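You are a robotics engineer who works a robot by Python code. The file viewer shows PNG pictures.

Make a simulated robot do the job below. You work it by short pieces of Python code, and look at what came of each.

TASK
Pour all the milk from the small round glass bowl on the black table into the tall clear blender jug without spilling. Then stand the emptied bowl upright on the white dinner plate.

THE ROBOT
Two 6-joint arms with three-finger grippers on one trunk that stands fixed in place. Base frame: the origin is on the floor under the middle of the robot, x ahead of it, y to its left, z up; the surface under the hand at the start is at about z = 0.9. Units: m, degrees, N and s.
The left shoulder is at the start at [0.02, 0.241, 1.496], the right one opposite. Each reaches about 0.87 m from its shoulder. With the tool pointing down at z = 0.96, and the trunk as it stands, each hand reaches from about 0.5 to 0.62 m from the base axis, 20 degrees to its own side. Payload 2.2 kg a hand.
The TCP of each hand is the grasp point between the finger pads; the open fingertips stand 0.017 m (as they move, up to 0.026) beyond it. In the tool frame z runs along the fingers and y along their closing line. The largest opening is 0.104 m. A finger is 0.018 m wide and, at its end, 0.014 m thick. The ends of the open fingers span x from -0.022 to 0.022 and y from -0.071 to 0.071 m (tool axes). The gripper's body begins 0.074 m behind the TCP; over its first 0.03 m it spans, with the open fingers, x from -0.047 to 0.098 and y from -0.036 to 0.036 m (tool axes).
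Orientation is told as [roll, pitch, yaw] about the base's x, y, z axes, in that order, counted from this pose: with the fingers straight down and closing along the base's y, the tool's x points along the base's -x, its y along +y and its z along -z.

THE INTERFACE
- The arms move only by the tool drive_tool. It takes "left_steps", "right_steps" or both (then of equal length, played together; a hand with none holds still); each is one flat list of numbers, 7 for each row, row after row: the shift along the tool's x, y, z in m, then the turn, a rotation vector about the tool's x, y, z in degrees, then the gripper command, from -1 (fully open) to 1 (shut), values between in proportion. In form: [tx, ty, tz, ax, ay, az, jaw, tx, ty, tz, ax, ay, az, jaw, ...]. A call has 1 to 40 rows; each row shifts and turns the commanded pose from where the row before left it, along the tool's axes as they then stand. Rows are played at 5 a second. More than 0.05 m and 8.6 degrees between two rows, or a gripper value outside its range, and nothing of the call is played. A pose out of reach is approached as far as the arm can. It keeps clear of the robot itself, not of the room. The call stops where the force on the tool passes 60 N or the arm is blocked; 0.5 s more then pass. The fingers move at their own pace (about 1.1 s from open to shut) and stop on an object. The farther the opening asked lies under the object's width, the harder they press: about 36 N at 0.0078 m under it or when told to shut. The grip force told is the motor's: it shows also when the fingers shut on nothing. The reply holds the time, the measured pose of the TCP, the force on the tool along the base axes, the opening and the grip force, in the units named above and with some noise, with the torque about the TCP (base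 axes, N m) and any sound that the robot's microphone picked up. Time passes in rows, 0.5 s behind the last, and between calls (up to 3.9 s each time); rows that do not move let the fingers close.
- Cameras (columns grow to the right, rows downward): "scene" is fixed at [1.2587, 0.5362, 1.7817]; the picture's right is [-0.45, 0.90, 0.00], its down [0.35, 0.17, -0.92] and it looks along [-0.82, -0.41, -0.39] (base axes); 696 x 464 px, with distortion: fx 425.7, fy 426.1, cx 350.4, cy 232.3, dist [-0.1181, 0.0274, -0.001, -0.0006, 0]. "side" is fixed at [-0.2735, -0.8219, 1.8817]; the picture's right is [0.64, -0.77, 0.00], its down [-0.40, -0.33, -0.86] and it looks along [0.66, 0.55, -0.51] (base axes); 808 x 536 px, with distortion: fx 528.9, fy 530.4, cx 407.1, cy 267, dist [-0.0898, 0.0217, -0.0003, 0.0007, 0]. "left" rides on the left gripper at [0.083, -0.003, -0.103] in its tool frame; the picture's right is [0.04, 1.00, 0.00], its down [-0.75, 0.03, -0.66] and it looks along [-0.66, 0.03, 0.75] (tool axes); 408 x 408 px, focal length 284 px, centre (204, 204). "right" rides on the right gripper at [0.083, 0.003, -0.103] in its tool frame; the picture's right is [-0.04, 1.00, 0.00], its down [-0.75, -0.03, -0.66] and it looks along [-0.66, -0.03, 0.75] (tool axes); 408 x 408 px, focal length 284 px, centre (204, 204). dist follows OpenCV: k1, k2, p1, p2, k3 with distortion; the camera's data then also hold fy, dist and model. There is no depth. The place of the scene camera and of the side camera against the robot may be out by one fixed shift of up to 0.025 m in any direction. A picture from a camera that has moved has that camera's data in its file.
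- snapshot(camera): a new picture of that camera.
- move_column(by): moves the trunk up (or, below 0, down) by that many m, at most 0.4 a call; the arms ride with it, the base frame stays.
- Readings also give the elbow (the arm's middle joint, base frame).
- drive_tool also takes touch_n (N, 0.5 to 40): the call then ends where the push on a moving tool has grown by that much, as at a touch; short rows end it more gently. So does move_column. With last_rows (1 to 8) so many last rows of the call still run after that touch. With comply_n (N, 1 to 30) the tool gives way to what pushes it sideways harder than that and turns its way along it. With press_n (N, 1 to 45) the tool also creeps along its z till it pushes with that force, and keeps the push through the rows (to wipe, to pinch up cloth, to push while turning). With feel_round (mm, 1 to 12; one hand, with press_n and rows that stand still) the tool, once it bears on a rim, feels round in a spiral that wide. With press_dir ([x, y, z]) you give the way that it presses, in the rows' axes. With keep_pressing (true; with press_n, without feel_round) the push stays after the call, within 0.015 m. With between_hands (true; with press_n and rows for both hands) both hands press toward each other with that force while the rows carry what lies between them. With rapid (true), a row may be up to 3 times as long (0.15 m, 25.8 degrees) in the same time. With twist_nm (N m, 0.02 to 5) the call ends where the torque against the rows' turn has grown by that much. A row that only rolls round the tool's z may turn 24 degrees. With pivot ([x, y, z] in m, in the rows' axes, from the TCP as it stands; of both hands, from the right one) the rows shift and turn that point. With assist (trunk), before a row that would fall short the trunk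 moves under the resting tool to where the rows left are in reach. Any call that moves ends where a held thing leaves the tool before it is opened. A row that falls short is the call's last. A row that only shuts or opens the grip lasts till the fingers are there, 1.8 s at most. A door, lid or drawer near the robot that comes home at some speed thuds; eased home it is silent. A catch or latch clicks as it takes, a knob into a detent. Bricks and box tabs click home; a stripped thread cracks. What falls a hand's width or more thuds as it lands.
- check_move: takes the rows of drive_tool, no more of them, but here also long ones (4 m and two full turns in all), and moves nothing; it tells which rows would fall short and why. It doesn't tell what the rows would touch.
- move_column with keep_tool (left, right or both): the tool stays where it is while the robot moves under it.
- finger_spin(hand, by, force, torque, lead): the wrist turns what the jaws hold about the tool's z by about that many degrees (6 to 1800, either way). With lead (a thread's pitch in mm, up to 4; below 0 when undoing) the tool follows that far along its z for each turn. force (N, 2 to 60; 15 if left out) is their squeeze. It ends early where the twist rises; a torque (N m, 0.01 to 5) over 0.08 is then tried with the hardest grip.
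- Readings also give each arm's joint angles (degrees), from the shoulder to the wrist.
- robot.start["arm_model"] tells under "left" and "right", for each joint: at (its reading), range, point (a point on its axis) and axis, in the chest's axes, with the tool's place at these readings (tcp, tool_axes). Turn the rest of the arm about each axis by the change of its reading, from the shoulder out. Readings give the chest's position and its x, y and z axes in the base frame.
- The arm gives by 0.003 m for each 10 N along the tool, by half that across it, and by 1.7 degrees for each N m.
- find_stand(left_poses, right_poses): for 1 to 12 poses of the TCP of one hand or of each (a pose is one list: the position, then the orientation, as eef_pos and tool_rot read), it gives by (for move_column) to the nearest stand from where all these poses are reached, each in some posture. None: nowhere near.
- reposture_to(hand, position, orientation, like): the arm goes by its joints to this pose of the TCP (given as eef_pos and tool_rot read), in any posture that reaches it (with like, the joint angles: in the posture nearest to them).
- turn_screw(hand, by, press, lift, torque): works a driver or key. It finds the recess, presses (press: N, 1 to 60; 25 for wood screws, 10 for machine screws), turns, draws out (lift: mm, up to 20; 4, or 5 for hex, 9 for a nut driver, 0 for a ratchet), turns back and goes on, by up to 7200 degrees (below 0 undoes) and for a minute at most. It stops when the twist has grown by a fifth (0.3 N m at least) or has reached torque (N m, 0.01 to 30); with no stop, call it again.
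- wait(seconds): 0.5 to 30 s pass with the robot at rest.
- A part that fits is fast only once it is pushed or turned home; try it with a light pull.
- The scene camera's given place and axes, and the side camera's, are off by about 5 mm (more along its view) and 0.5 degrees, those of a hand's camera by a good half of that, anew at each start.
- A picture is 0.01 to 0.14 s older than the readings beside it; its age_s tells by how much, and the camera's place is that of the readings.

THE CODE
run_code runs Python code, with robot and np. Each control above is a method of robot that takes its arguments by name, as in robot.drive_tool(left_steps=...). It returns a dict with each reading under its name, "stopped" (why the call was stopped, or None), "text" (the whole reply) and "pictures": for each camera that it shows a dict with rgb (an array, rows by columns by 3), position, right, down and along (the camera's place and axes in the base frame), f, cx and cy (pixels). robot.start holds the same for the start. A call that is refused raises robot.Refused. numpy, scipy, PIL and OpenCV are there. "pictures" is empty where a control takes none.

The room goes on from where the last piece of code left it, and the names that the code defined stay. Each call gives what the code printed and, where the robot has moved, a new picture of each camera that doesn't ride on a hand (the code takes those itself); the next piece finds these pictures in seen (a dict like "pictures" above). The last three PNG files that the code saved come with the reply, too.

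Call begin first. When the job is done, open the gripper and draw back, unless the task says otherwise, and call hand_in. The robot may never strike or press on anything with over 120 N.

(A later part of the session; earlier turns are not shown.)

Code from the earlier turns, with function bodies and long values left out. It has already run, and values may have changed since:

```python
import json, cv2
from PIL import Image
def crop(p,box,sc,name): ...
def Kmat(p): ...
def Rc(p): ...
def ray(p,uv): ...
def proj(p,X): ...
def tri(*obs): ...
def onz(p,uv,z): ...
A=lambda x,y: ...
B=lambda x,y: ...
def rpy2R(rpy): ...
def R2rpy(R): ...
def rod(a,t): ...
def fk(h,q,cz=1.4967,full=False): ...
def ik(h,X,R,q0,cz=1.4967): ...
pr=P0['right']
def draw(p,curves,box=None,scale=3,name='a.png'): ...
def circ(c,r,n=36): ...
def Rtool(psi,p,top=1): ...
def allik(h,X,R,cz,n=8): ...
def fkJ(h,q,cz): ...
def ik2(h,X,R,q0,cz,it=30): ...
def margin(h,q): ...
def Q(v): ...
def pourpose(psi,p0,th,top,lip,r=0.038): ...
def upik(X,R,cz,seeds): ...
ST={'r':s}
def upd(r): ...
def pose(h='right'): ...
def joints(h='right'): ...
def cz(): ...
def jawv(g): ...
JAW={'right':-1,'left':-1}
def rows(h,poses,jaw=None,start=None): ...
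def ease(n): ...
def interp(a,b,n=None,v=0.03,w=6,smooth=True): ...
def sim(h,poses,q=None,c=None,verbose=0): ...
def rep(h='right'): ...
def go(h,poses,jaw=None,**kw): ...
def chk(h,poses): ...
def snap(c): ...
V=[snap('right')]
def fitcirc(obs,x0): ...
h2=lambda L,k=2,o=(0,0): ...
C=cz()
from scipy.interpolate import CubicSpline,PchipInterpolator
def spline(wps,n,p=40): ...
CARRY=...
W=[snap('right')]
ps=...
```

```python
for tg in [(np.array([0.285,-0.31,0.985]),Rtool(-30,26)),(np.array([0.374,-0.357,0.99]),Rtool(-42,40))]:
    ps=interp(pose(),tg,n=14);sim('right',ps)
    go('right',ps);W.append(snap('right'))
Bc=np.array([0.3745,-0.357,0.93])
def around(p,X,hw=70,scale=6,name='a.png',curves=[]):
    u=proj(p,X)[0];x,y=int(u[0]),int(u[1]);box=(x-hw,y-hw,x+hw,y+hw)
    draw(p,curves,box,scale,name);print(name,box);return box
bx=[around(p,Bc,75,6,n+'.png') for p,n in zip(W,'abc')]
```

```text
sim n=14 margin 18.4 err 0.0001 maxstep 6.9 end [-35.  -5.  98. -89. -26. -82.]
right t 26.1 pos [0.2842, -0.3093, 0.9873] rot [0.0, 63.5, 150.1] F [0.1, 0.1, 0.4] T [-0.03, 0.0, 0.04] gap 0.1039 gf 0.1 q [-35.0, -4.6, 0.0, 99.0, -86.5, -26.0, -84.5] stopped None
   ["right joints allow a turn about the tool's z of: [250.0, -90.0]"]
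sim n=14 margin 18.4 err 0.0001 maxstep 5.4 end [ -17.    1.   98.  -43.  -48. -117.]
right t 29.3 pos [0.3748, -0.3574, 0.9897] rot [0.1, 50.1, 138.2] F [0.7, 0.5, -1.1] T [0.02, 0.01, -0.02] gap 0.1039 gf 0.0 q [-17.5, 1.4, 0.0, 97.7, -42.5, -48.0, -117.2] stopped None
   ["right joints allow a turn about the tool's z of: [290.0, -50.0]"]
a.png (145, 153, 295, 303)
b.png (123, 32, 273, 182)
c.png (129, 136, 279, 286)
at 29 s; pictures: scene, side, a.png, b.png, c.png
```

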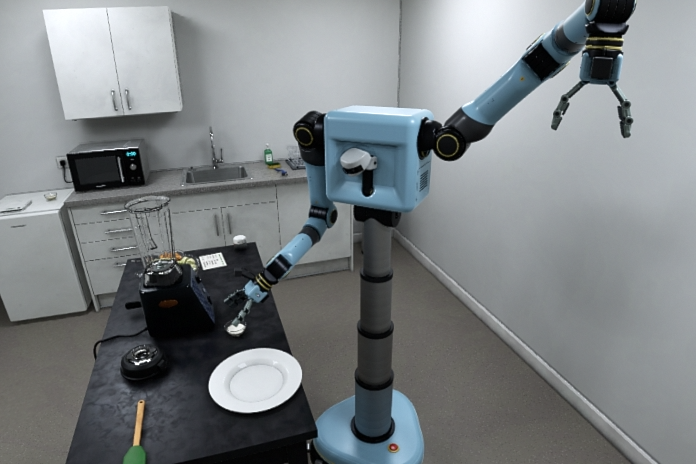

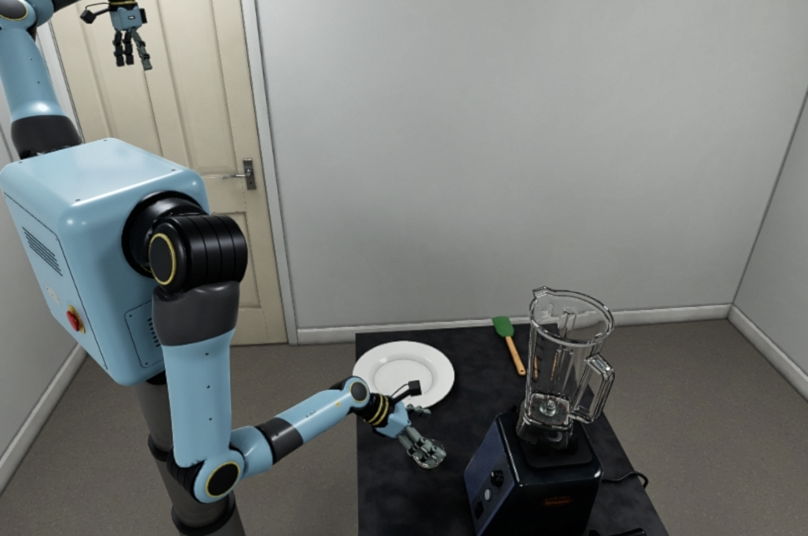

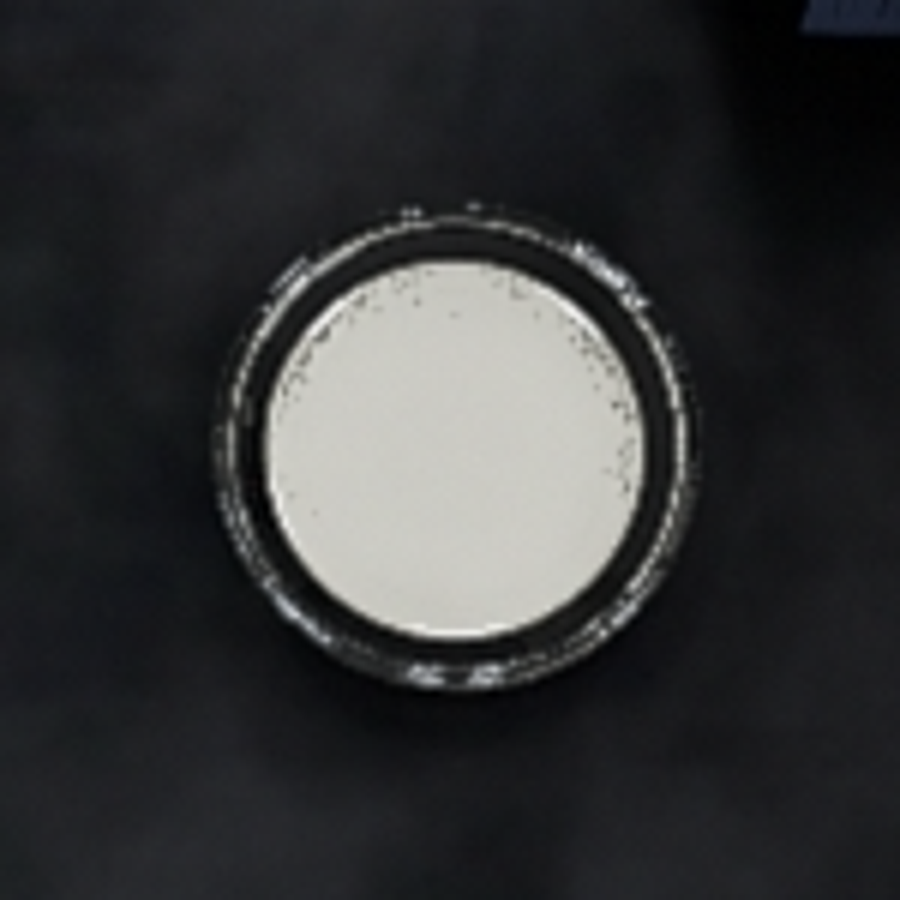

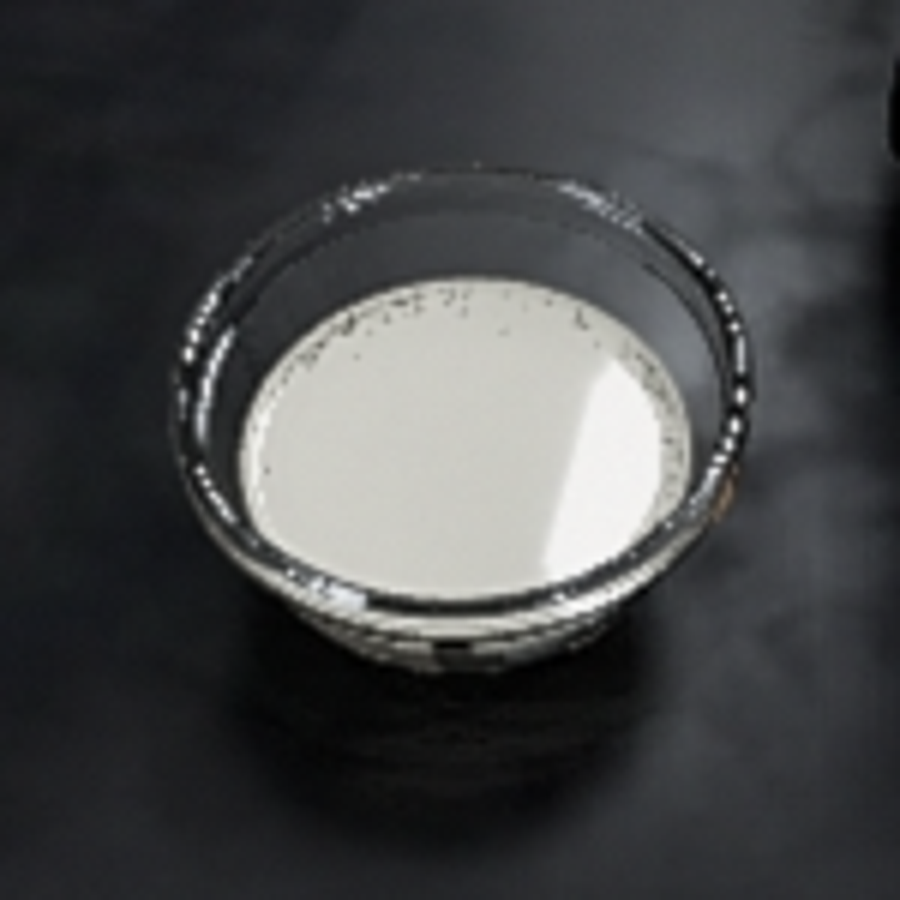

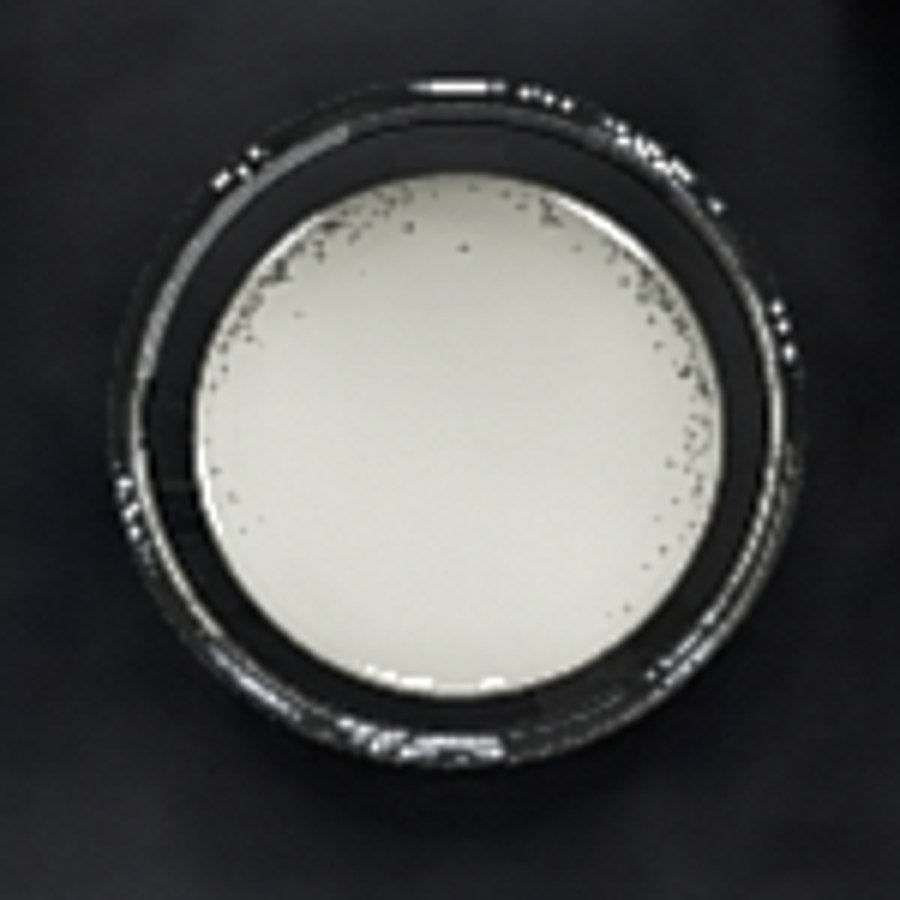

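```python
rim=[(W[0],h2([(213,450),(703,440),(455,203),(455,697),(285,268),(630,620)],6,bx[0][:2])),
(W[1],h2([(168,410),(755,385),(470,165),(470,622),(240,255),(690,235),(260,570)],6,bx[1][:2])),
(W[2],h2([(108,430),(806,420),(455,78),(450,772),(210,180),(700,672),(210,675)],6,bx[2][:2]))]
print(fitcirc(rim,[.374,-.357,.93,.038]))
milk=[(W[0],h2([(263,445),(647,445),(455,259),(455,639)],6,bx[0][:2])),
(W[1],h2([(238,470),(694,455),(460,277),(320,320),(620,325)],6,bx[1][:2])),
(W[2],h2([(194,435),(724,430),(455,171),(455,699)],6,bx[2][:2]))]
print(fitcirc(milk,[.374,-.357,.92,.03]))
for p,n in zip(W,'abc'): draw(p,[],None,2,n+'.png')
```

```text
(array([ 0.376, -0.359,  0.942,  0.037]), np.float64(0.0015625632598067901), np.float64(0.0006153918642812267))
(array([ 0.376, -0.359,  0.929,  0.03 ]), np.float64(0.0009167022367726103), np.float64(0.0005127159509166069))
at 29 s; pictures: a.png, b.png, c.png
```

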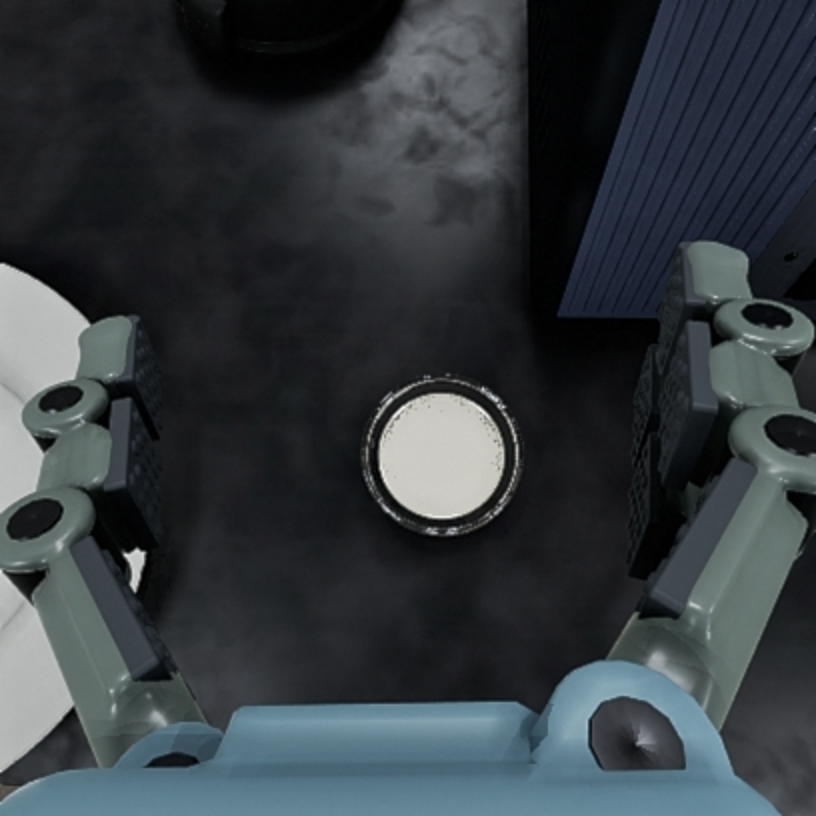

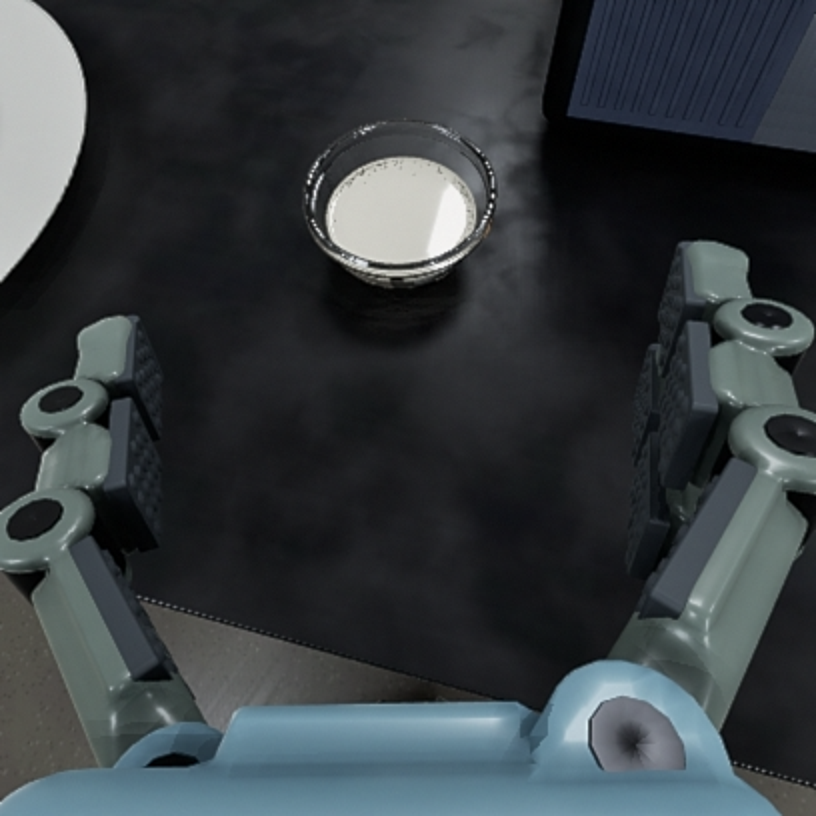

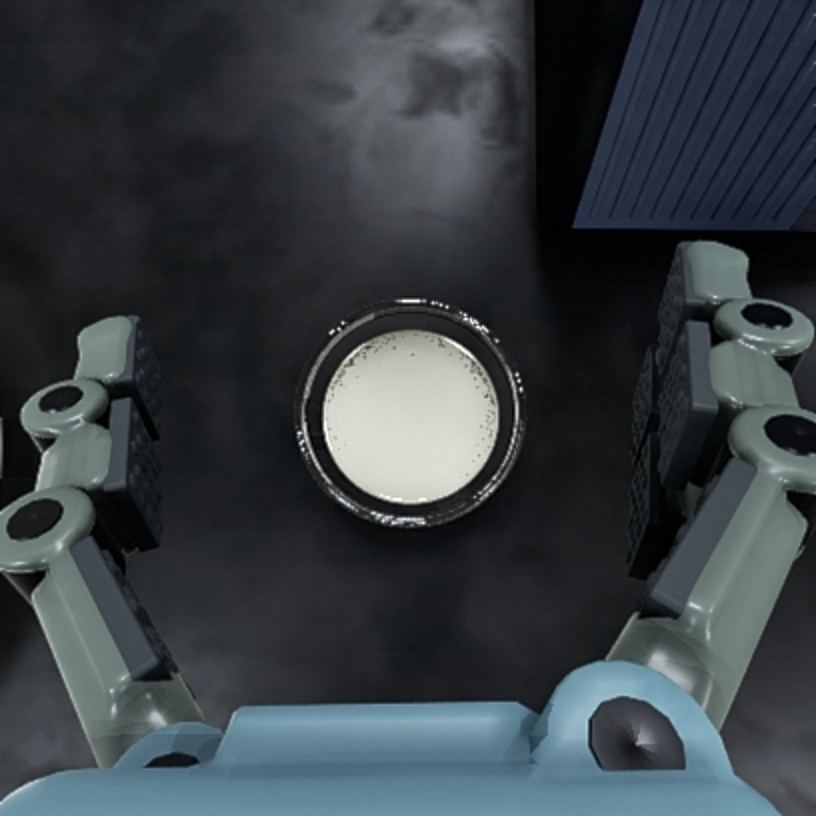

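```python
np.set_printoptions(precision=4)
xb=fitcirc(rim,[.374,-.357,.93,.038])[0];print(xb)
Rg=Rtool(-42,40)
G=np.r_[xb[:2],0.939]-0.005*Rg[:,2]
print(G)
go('right',interp(pose(),(G+[0,0,0.02],Rg),n=6))
go('right',interp(pose(),(G,Rg),n=8),touch_n=3)
p=snap('right');W.append(p)
X,R=pose()
draw(p,[circ(xb[:3],xb[3]),np.array([X+R[:,1]*t for t in np.linspace(-.052,.052,15)])],None,2.3,'a.png')
around(snap('side'),xb[:3],60,7,'b.png');around(snap('scene'),xb[:3],50,8,'c.png')
```

```text
[ 0.3759 -0.3589  0.9419  0.0371]
[ 0.373  -0.3563  0.9422]
right t 30.9 pos [0.3708, -0.3562, 0.9625] rot [0.2, 50.2, 137.7] F [-0.6, -0.3, -0.4] T [-0.02, -0.01, 0.03] gap 0.1039 gf 0.0 q [-16.3, 0.8, 0.0, 91.5, -46.8, -44.6, -111.9] stopped None
   ["right joints allow a turn about the tool's z of: [280.0, -60.0]"]
right t 32.9 pos [0.376, -0.3561, 0.9416] rot [0.0, 49.8, 137.9] F [0.0, -0.1, -0.1] T [0.03, -0.03, 0.02] gap 0.1039 gf 0.0 q [-14.6, 1.1, 0.0, 86.4, -48.3, -42.0, -109.0] stopped None
   ["right joints allow a turn about the tool's z of: [280.0, -60.0]"]
b.png (373, 386, 493, 506)
c.png (180, 272, 280, 372)
at 33 s; pictures: scene, side, a.png, b.png, c.png
```

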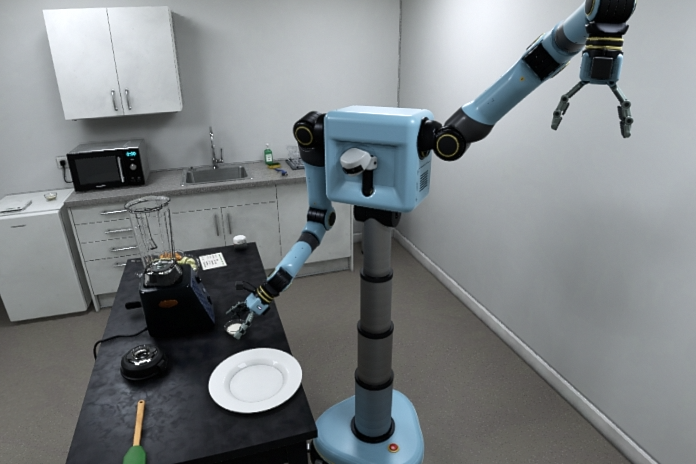

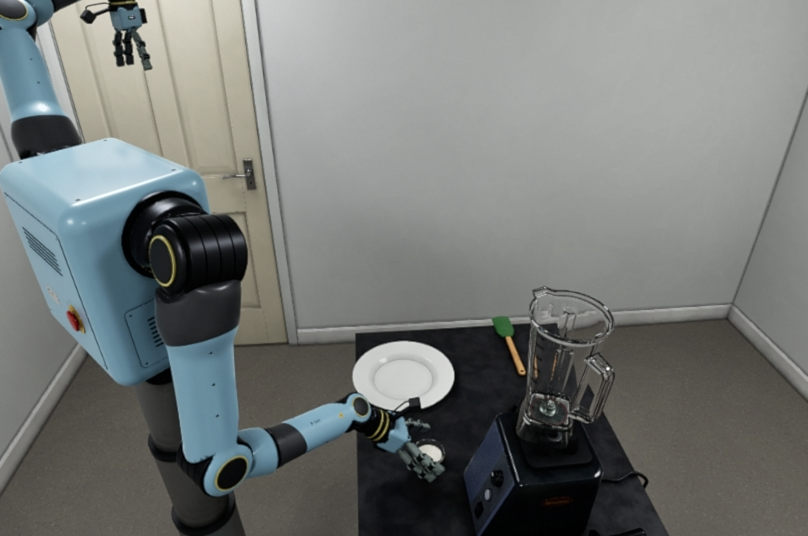

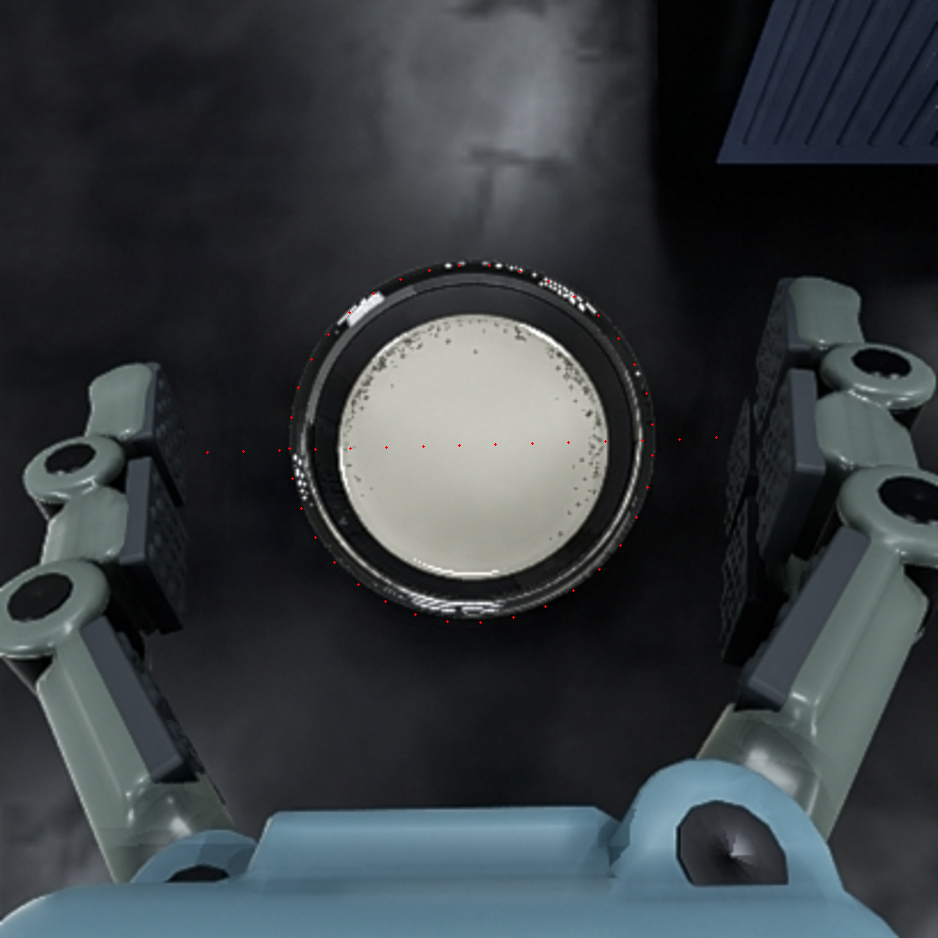

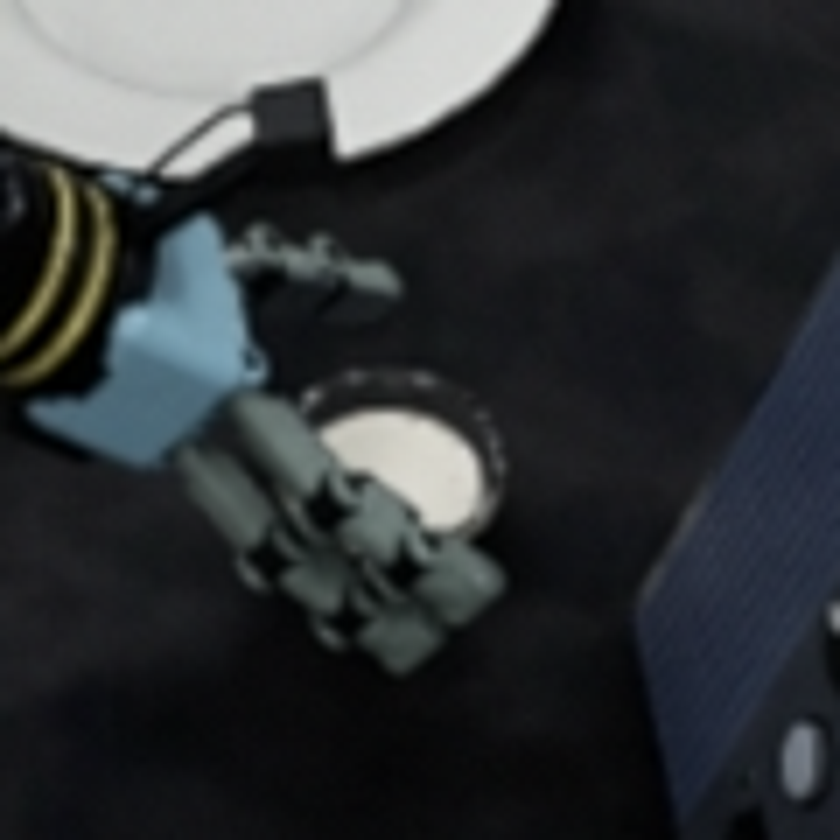

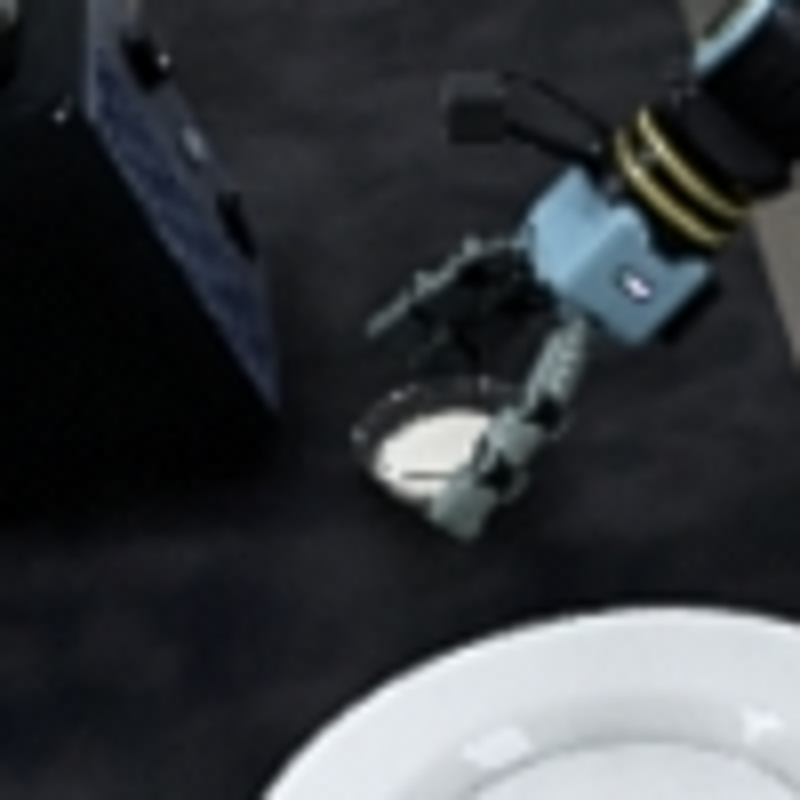

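```python
def rel(h,d,n=3,jaw=None,**kw):
    X,R=pose(h)
    if jaw is not None: JAW[h]=jaw
    dd=R.T@np.array(d,float);fs=np.diff(np.r_[0,ease(n)])
    rw=[]
    for f in fs: rw+=[float(v) for v in dd*f]+[0,0,0,JAW[h]]
    upd(robot.drive_tool(**{h+'_steps':rw},**kw));rep(h)
def grip(h,gaps):
    rw=[]
    for g in gaps: rw+=[0,0,0,0,0,0,jawv(g)]
    JAW[h]=jawv(gaps[-1]);upd(robot.drive_tool(**{h+'_steps':rw}));rep(h)
X,R=pose();hd=np.array([np.cos(np.radians(-42)),np.sin(np.radians(-42)),0])
rel('right',0.002*R[:,1]-0.0015*hd)
grip('right',[0.096,0.09,0.084])
p=snap('right');W.append(p);X,R=pose()
draw(p,[np.array([X+R[:,1]*t for t in np.linspace(-.042,.042,15)])],None,2.3,'a.png');
```

```text
right t 33.5 pos [0.3721, -0.3567, 0.9427] rot [-0.1, 49.7, 137.9] F [0.6, 0.5, 0.3] T [-0.01, 0.01, 0.0] gap 0.1039 gf 0.1 q [-15.1, 1.1, 0.0, 86.9, -48.2, -42.1, -109.1] stopped None
   ["right joints allow a turn about the tool's z of: [280.0, -60.0]"]
right t 34.9 pos [0.3718, -0.3567, 0.9429] rot [0.0, 49.8, 137.9] F [0.5, -0.1, -0.9] T [0.01, 0.0, -0.01] gap 0.0838 gf 0.2 q [-15.2, 1.1, 0.0, 87.0, -48.2, -42.1, -109.1] stopped None
   ["right joints allow a turn about the tool's z of: [280.0, -60.0]"]
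at 35 s; pictures: scene, side, a.png
```

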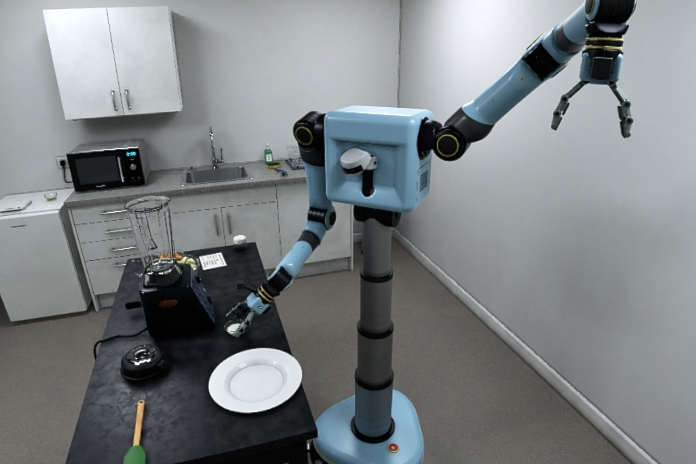

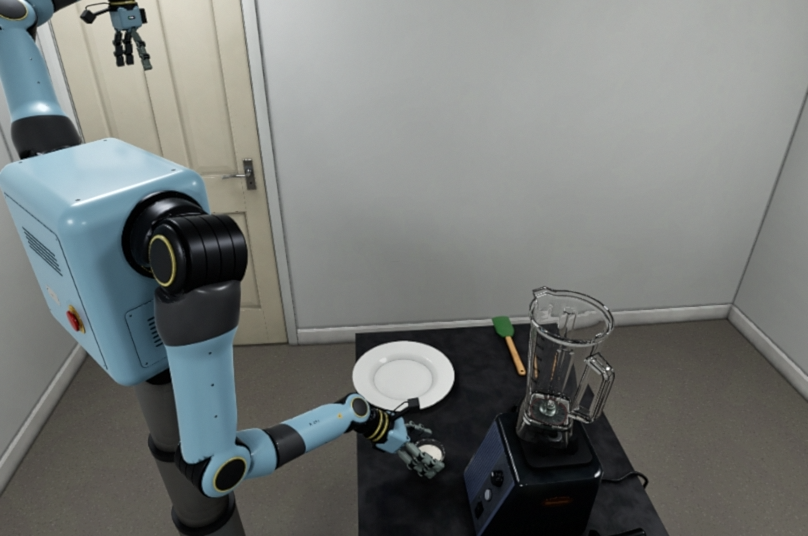

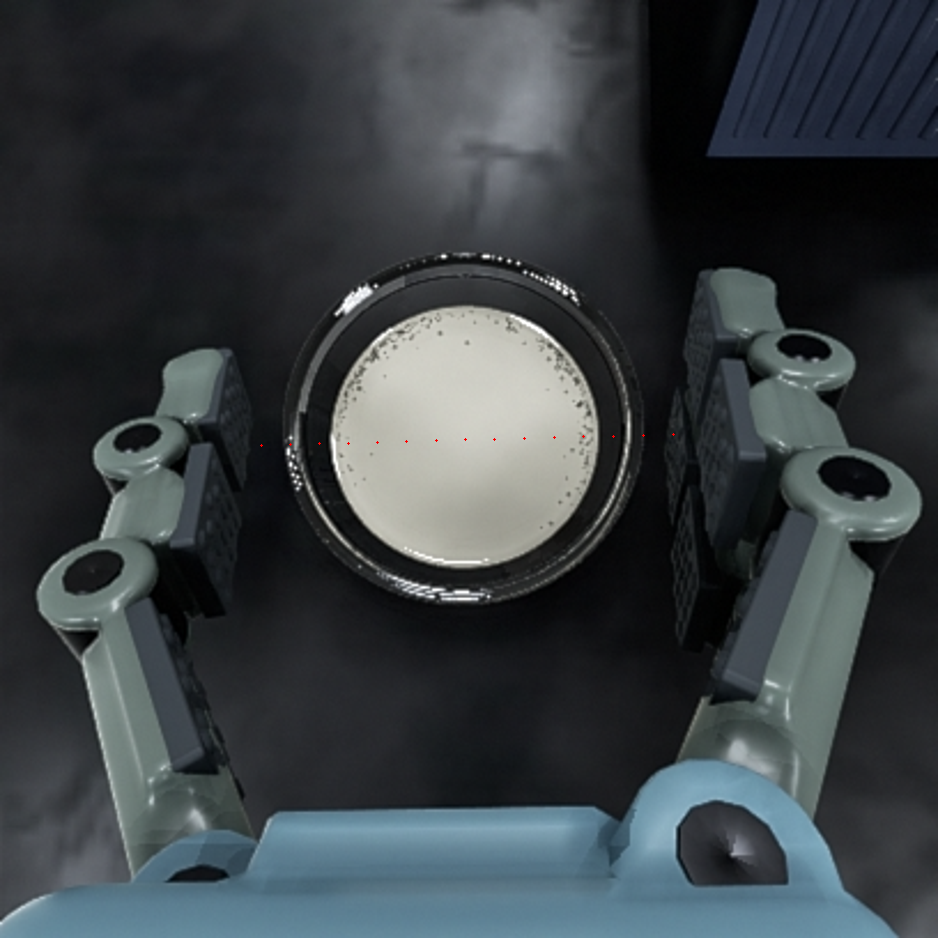

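```python
grip('right',[0.0805,0.0805,0.077,0.077,0.0735,0.0735])
grip('right',[0.070,0.070,0.070])
p=snap('right');W.append(p);X,R=pose()
draw(p,[],None,2.3,'a.png');
```

```text
right t 36.3 pos [0.3721, -0.3558, 0.9412] rot [-0.4, 49.9, 137.8] F [0.4, -0.7, -0.4] T [-0.02, -0.02, 0.02] gap 0.0738 gf 0.1 q [-15.1, 1.1, 0.0, 86.7, -48.6, -41.7, -108.5] stopped None
   ["right joints allow a turn about the tool's z of: [280.0, -60.0]"]
right t 37.1 pos [0.3725, -0.3566, 0.9419] rot [-0.4, 49.9, 137.8] F [-0.1, -0.5, 0.0] T [0.0, -0.03, 0.0] gap 0.0703 gf 1.5 q [-15.1, 1.1, 0.0, 86.8, -48.4, -41.8, -108.7] stopped None
   ["right joints allow a turn about the tool's z of: [280.0, -60.0]"]
at 38 s; pictures: scene, side, a.png
```

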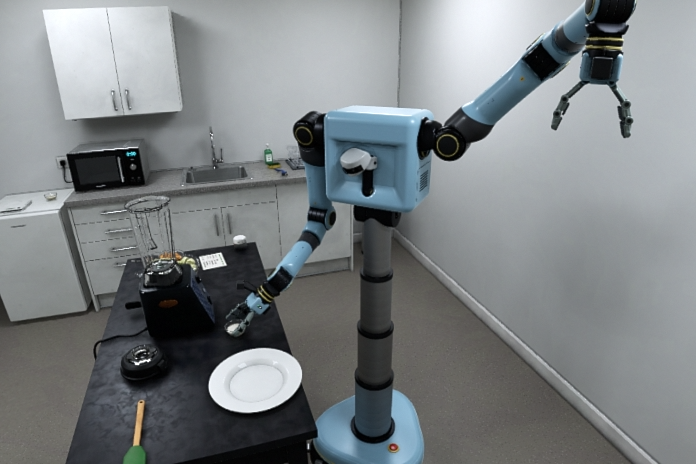

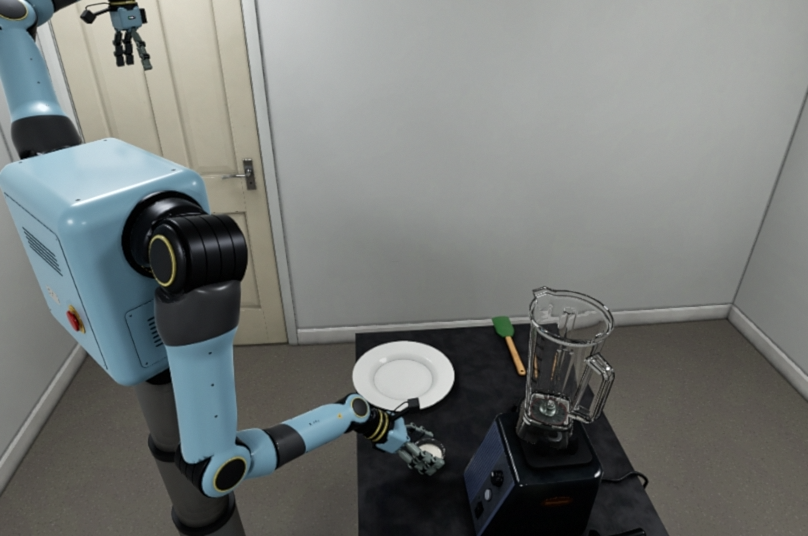

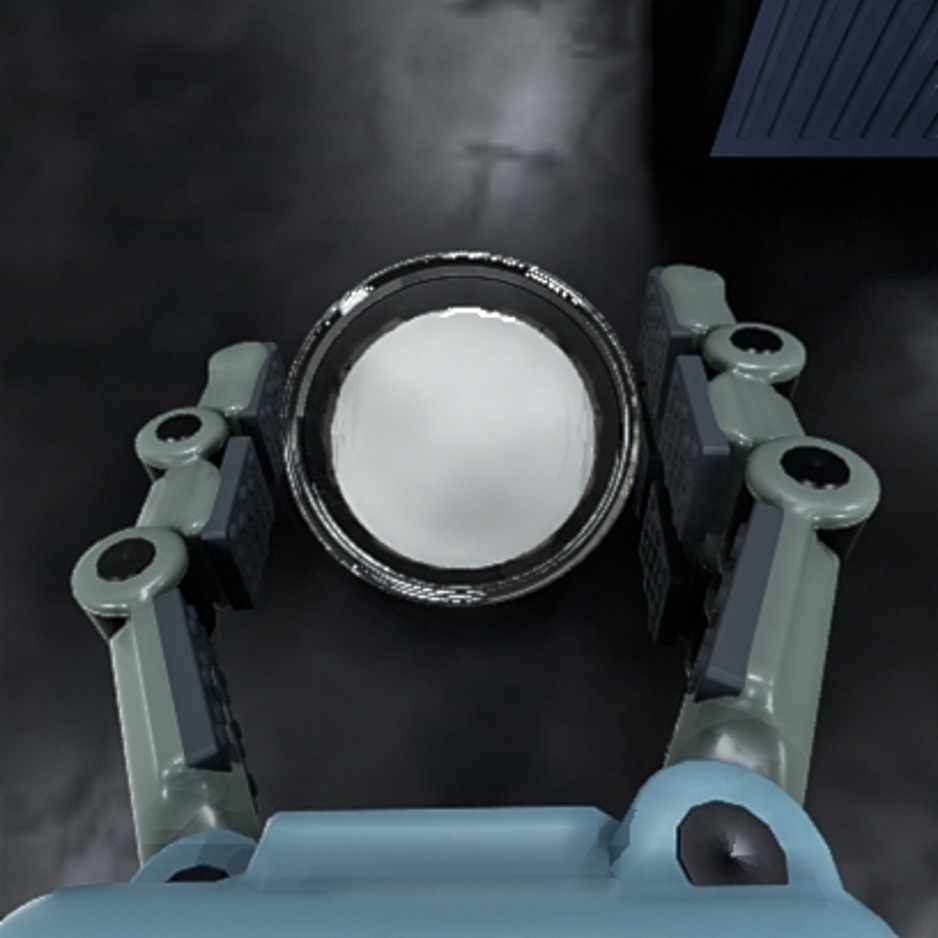

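```python
grip('right',[0.0667,0.0667,0.0667,0.0635,0.0635,0.0635])
upd(robot.wait(seconds=1.5));rep();F0=np.array(ST['r']['right_force'])
p=snap('right');W.append(p);X,R=pose()
draw(p,[],None,2.3,'a.png');
```

```text
right t 39.1 pos [0.372, -0.3567, 0.942] rot [-0.4, 49.9, 137.8] F [-0.1, -0.4, 1.2] T [0.01, -0.02, 0.0] gap 0.0703 gf 27.8 q [-15.2, 1.1, 0.0, 86.9, -48.5, -41.8, -108.7] stopped None
   ["right joints allow a turn about the tool's z of: [280.0, -60.0]"]
right t 40.6 pos [0.372, -0.3566, 0.942] rot [-0.4, 49.9, 137.8] F [0.3, -0.1, 2.3] T [0.01, 0.0, -0.02] gap 0.0703 gf 27.7 q [-15.2, 1.1, 0.0, 86.9, -48.5, -41.8, -108.7] stopped None
at 41 s; pictures: scene, side, a.png
```

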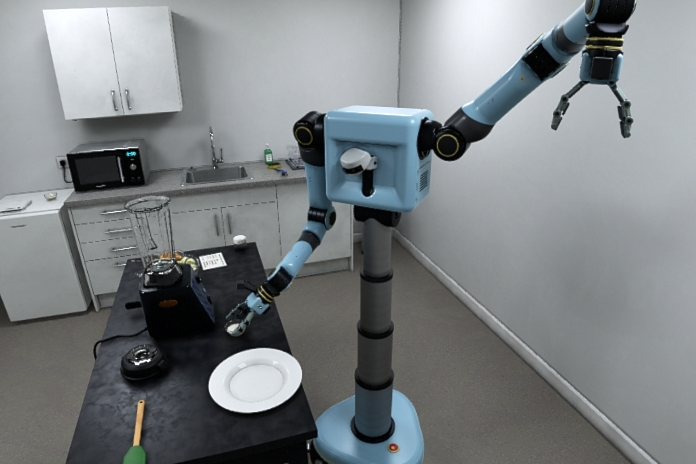

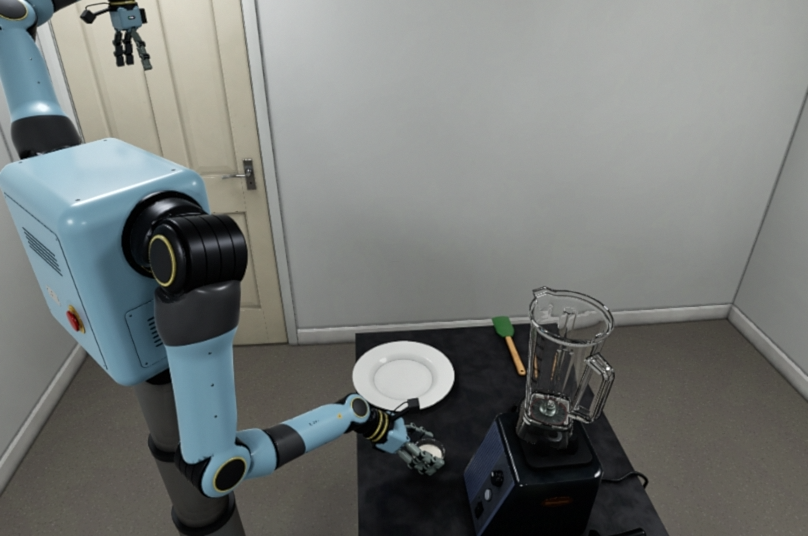

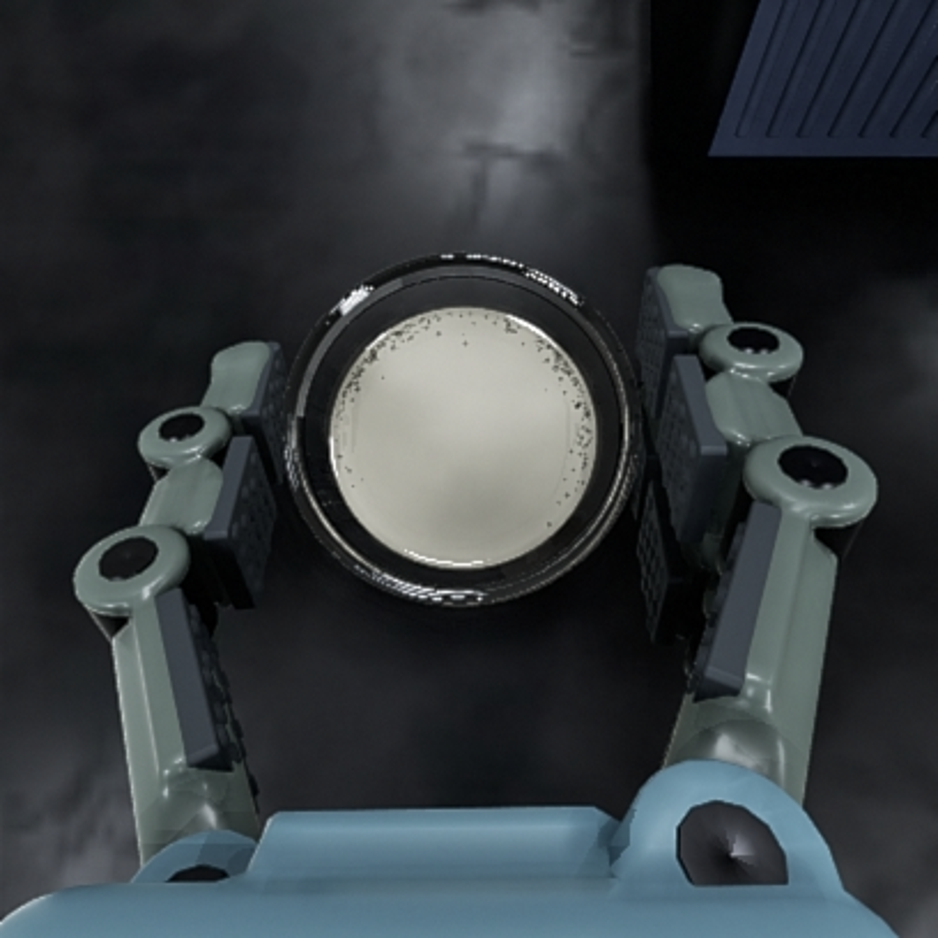

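```python
Xg,Rg_=pose()
rel('right',[0,0,0.015],n=10)
upd(robot.wait(seconds=2));rep()
p=snap('right');W.append(p)
draw(p,[],None,2.3,'a.png');around(snap('side'),xb[:3],60,7,'b.png');around(snap('scene'),xb[:3],50,8,'c.png')
```

```text
right t 43.0 pos [0.373, -0.3574, 0.9563] rot [-0.5, 50.0, 137.7] F [0.5, -0.7, 1.1] T [0.02, -0.07, 0.04] gap 0.0617 gf 0.6 q [-16.1, 1.3, 0.0, 90.4, -46.2, -43.6, -111.5] stopped None
   ["right joints allow a turn about the tool's z of: [280.0, -60.0]"]
right t 45.3 pos [0.3728, -0.3572, 0.9567] rot [-0.5, 50.0, 137.7] F [0.1, 0.2, 0.8] T [-0.02, -0.05, 0.0] gap 0.0626 gf 0.0 q [-16.1, 1.2, 0.0, 90.5, -46.2, -43.6, -111.5] stopped None
b.png (373, 386, 493, 506)
c.png (180, 272, 280, 372)
at 45 s; pictures: scene, side, a.png, b.png, c.png
```

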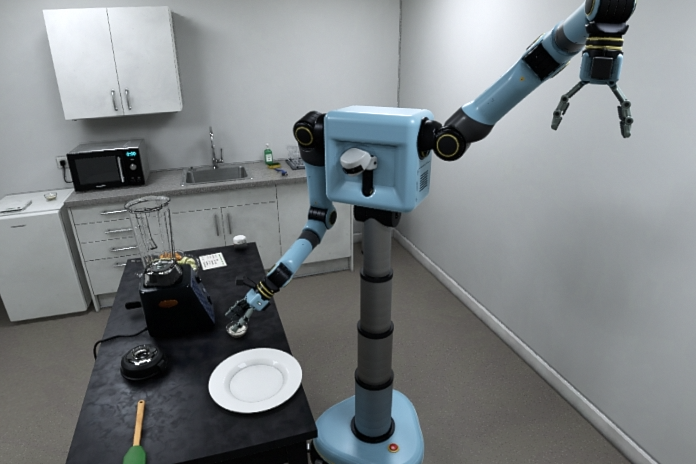

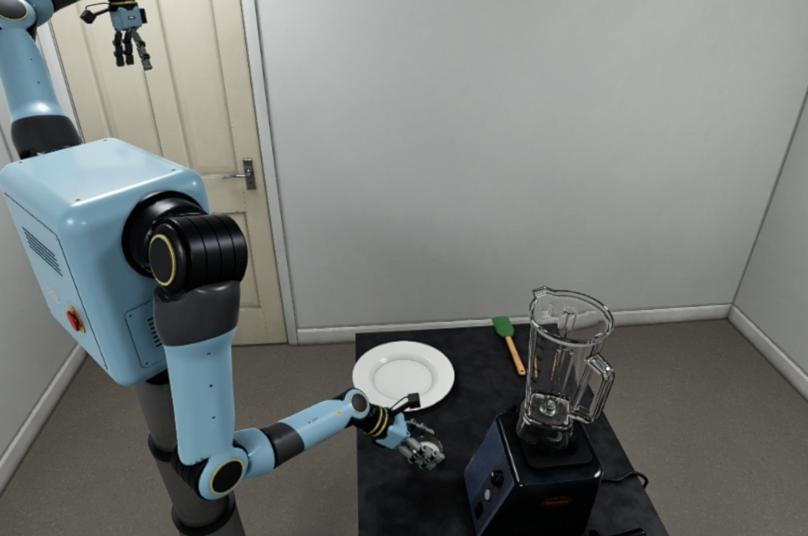

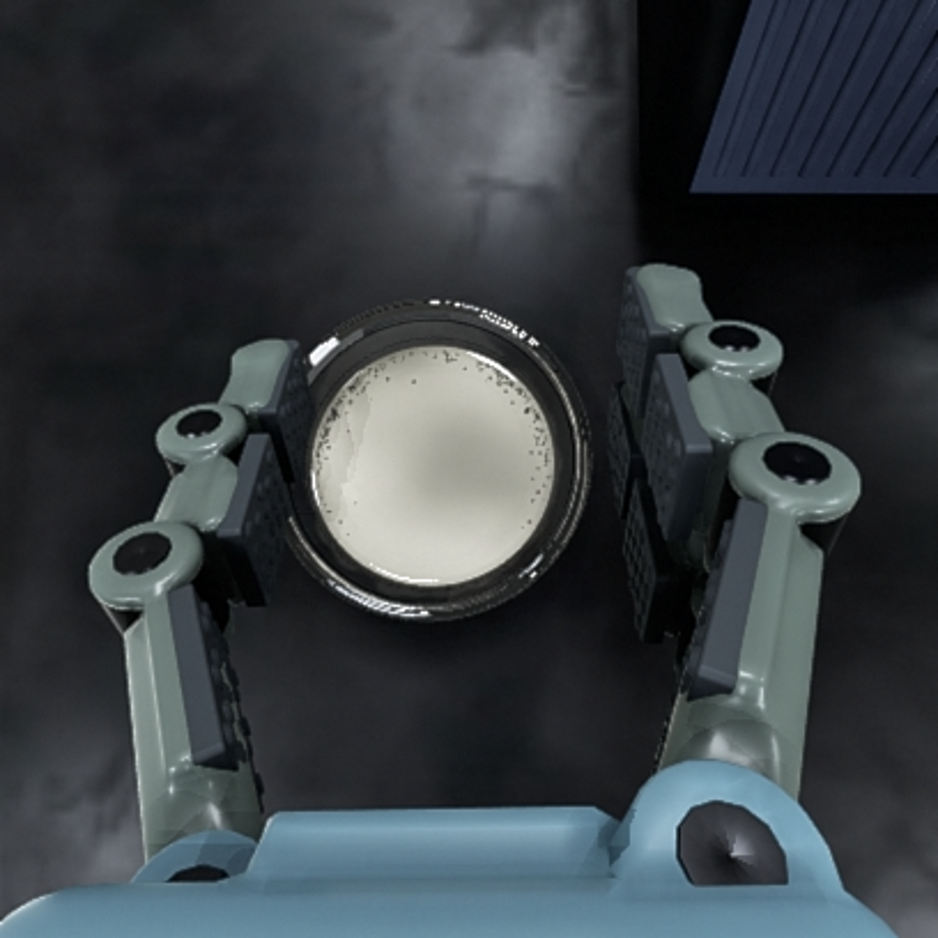

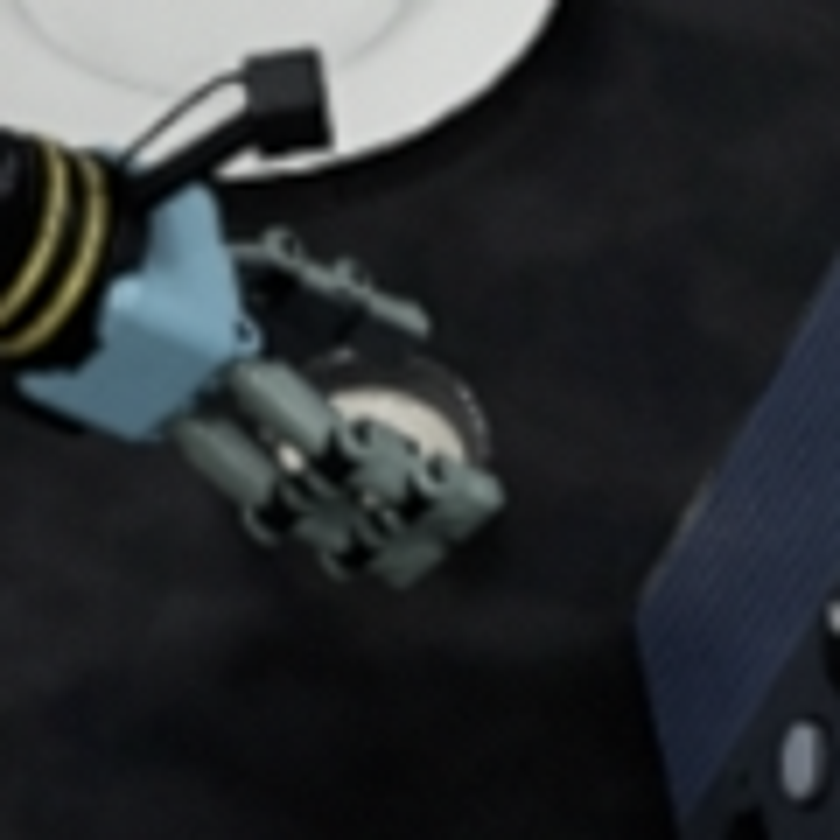

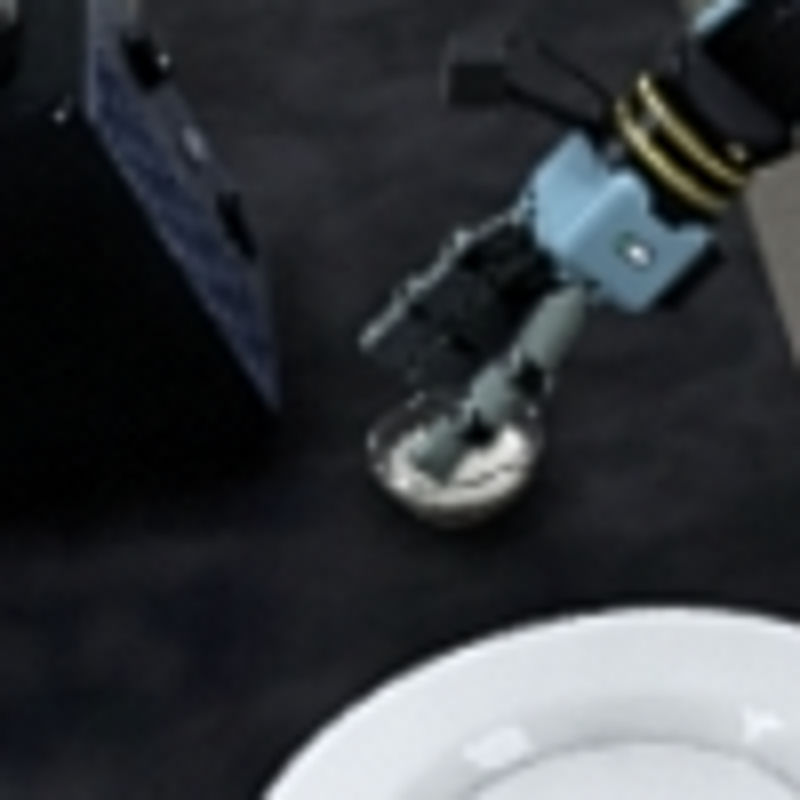

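```python
def milkedge(p,X):
    im=p['rgb'].astype(float).mean(2);u=proj(p,X)[0]
    m=(im>0.55*im[int(u[1]),int(u[0])]).astype(np.uint8)
    m=cv2.morphologyEx(m,cv2.MORPH_CLOSE,np.ones((3,3),np.uint8))
    m=cv2.morphologyEx(m,cv2.MORPH_OPEN,np.ones((7,7),np.uint8))
    n,l=cv2.connectedComponents(m);mm=(l==l[int(u[1]),int(u[0])]).astype(np.uint8)
    c=max(cv2.findContours(mm,cv2.RETR_EXTERNAL,cv2.CHAIN_APPROX_NONE)[0],key=len)
    return cv2.fitEllipse(cv2.convexHull(c)),c[:,0]
for i,p in enumerate(W):
    e,c=milkedge(p,[0.376,-0.359,0.929]);print(i,p['position'],np.round(e[0],1),np.round(e[1],1))
def big(p,box,k,name):
    im=np.array(Image.fromarray(p['rgb']).crop(box).resize(((box[2]-box[0])*k,(box[3]-box[1])*k),Image.BICUBIC)).astype(float)
    im=(255*(im/255)**0.6).astype(np.uint8)
    if name: Image.fromarray(im).save(name)
    return im
Image.fromarray(np.hstack([big(W[3],(0,130,110,300),5,None),big(W[6],(50,130,160,300),5,None)])).save('a.png')
Image.fromarray(np.hstack([big(W[3],(298,105,408,300),5,None),big(W[6],(250,105,360,300),5,None)])).save('b.png')
```

```text
0 [ 0.3638 -0.339   1.1998] [220.2 227.5] [62.6 63. ]
1 [ 0.2349 -0.2855  1.1089] [202.5 107.4] [60.3 82.9]
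2 [ 0.3525 -0.3437  1.1203] [204.9 208.1] [86.4 87.8]
3 [ 0.3533 -0.3434  1.0725] [205.3 193.8] [114.8 116.8]
4 [ 0.3493 -0.3423  1.0733] [201.6 189.4] [113.4 115.9]
5 [ 0.35   -0.3435  1.0721] [200.9 190.3] [113.2 115.4]
6 [ 0.3495 -0.3435  1.0722] [200.9 189.9] [113.6 116.2]
7 [ 0.3502 -0.3424  1.0873] [187.8 202.2] [104.3 106.4]
at 45 s; pictures: a.png, b.png
```

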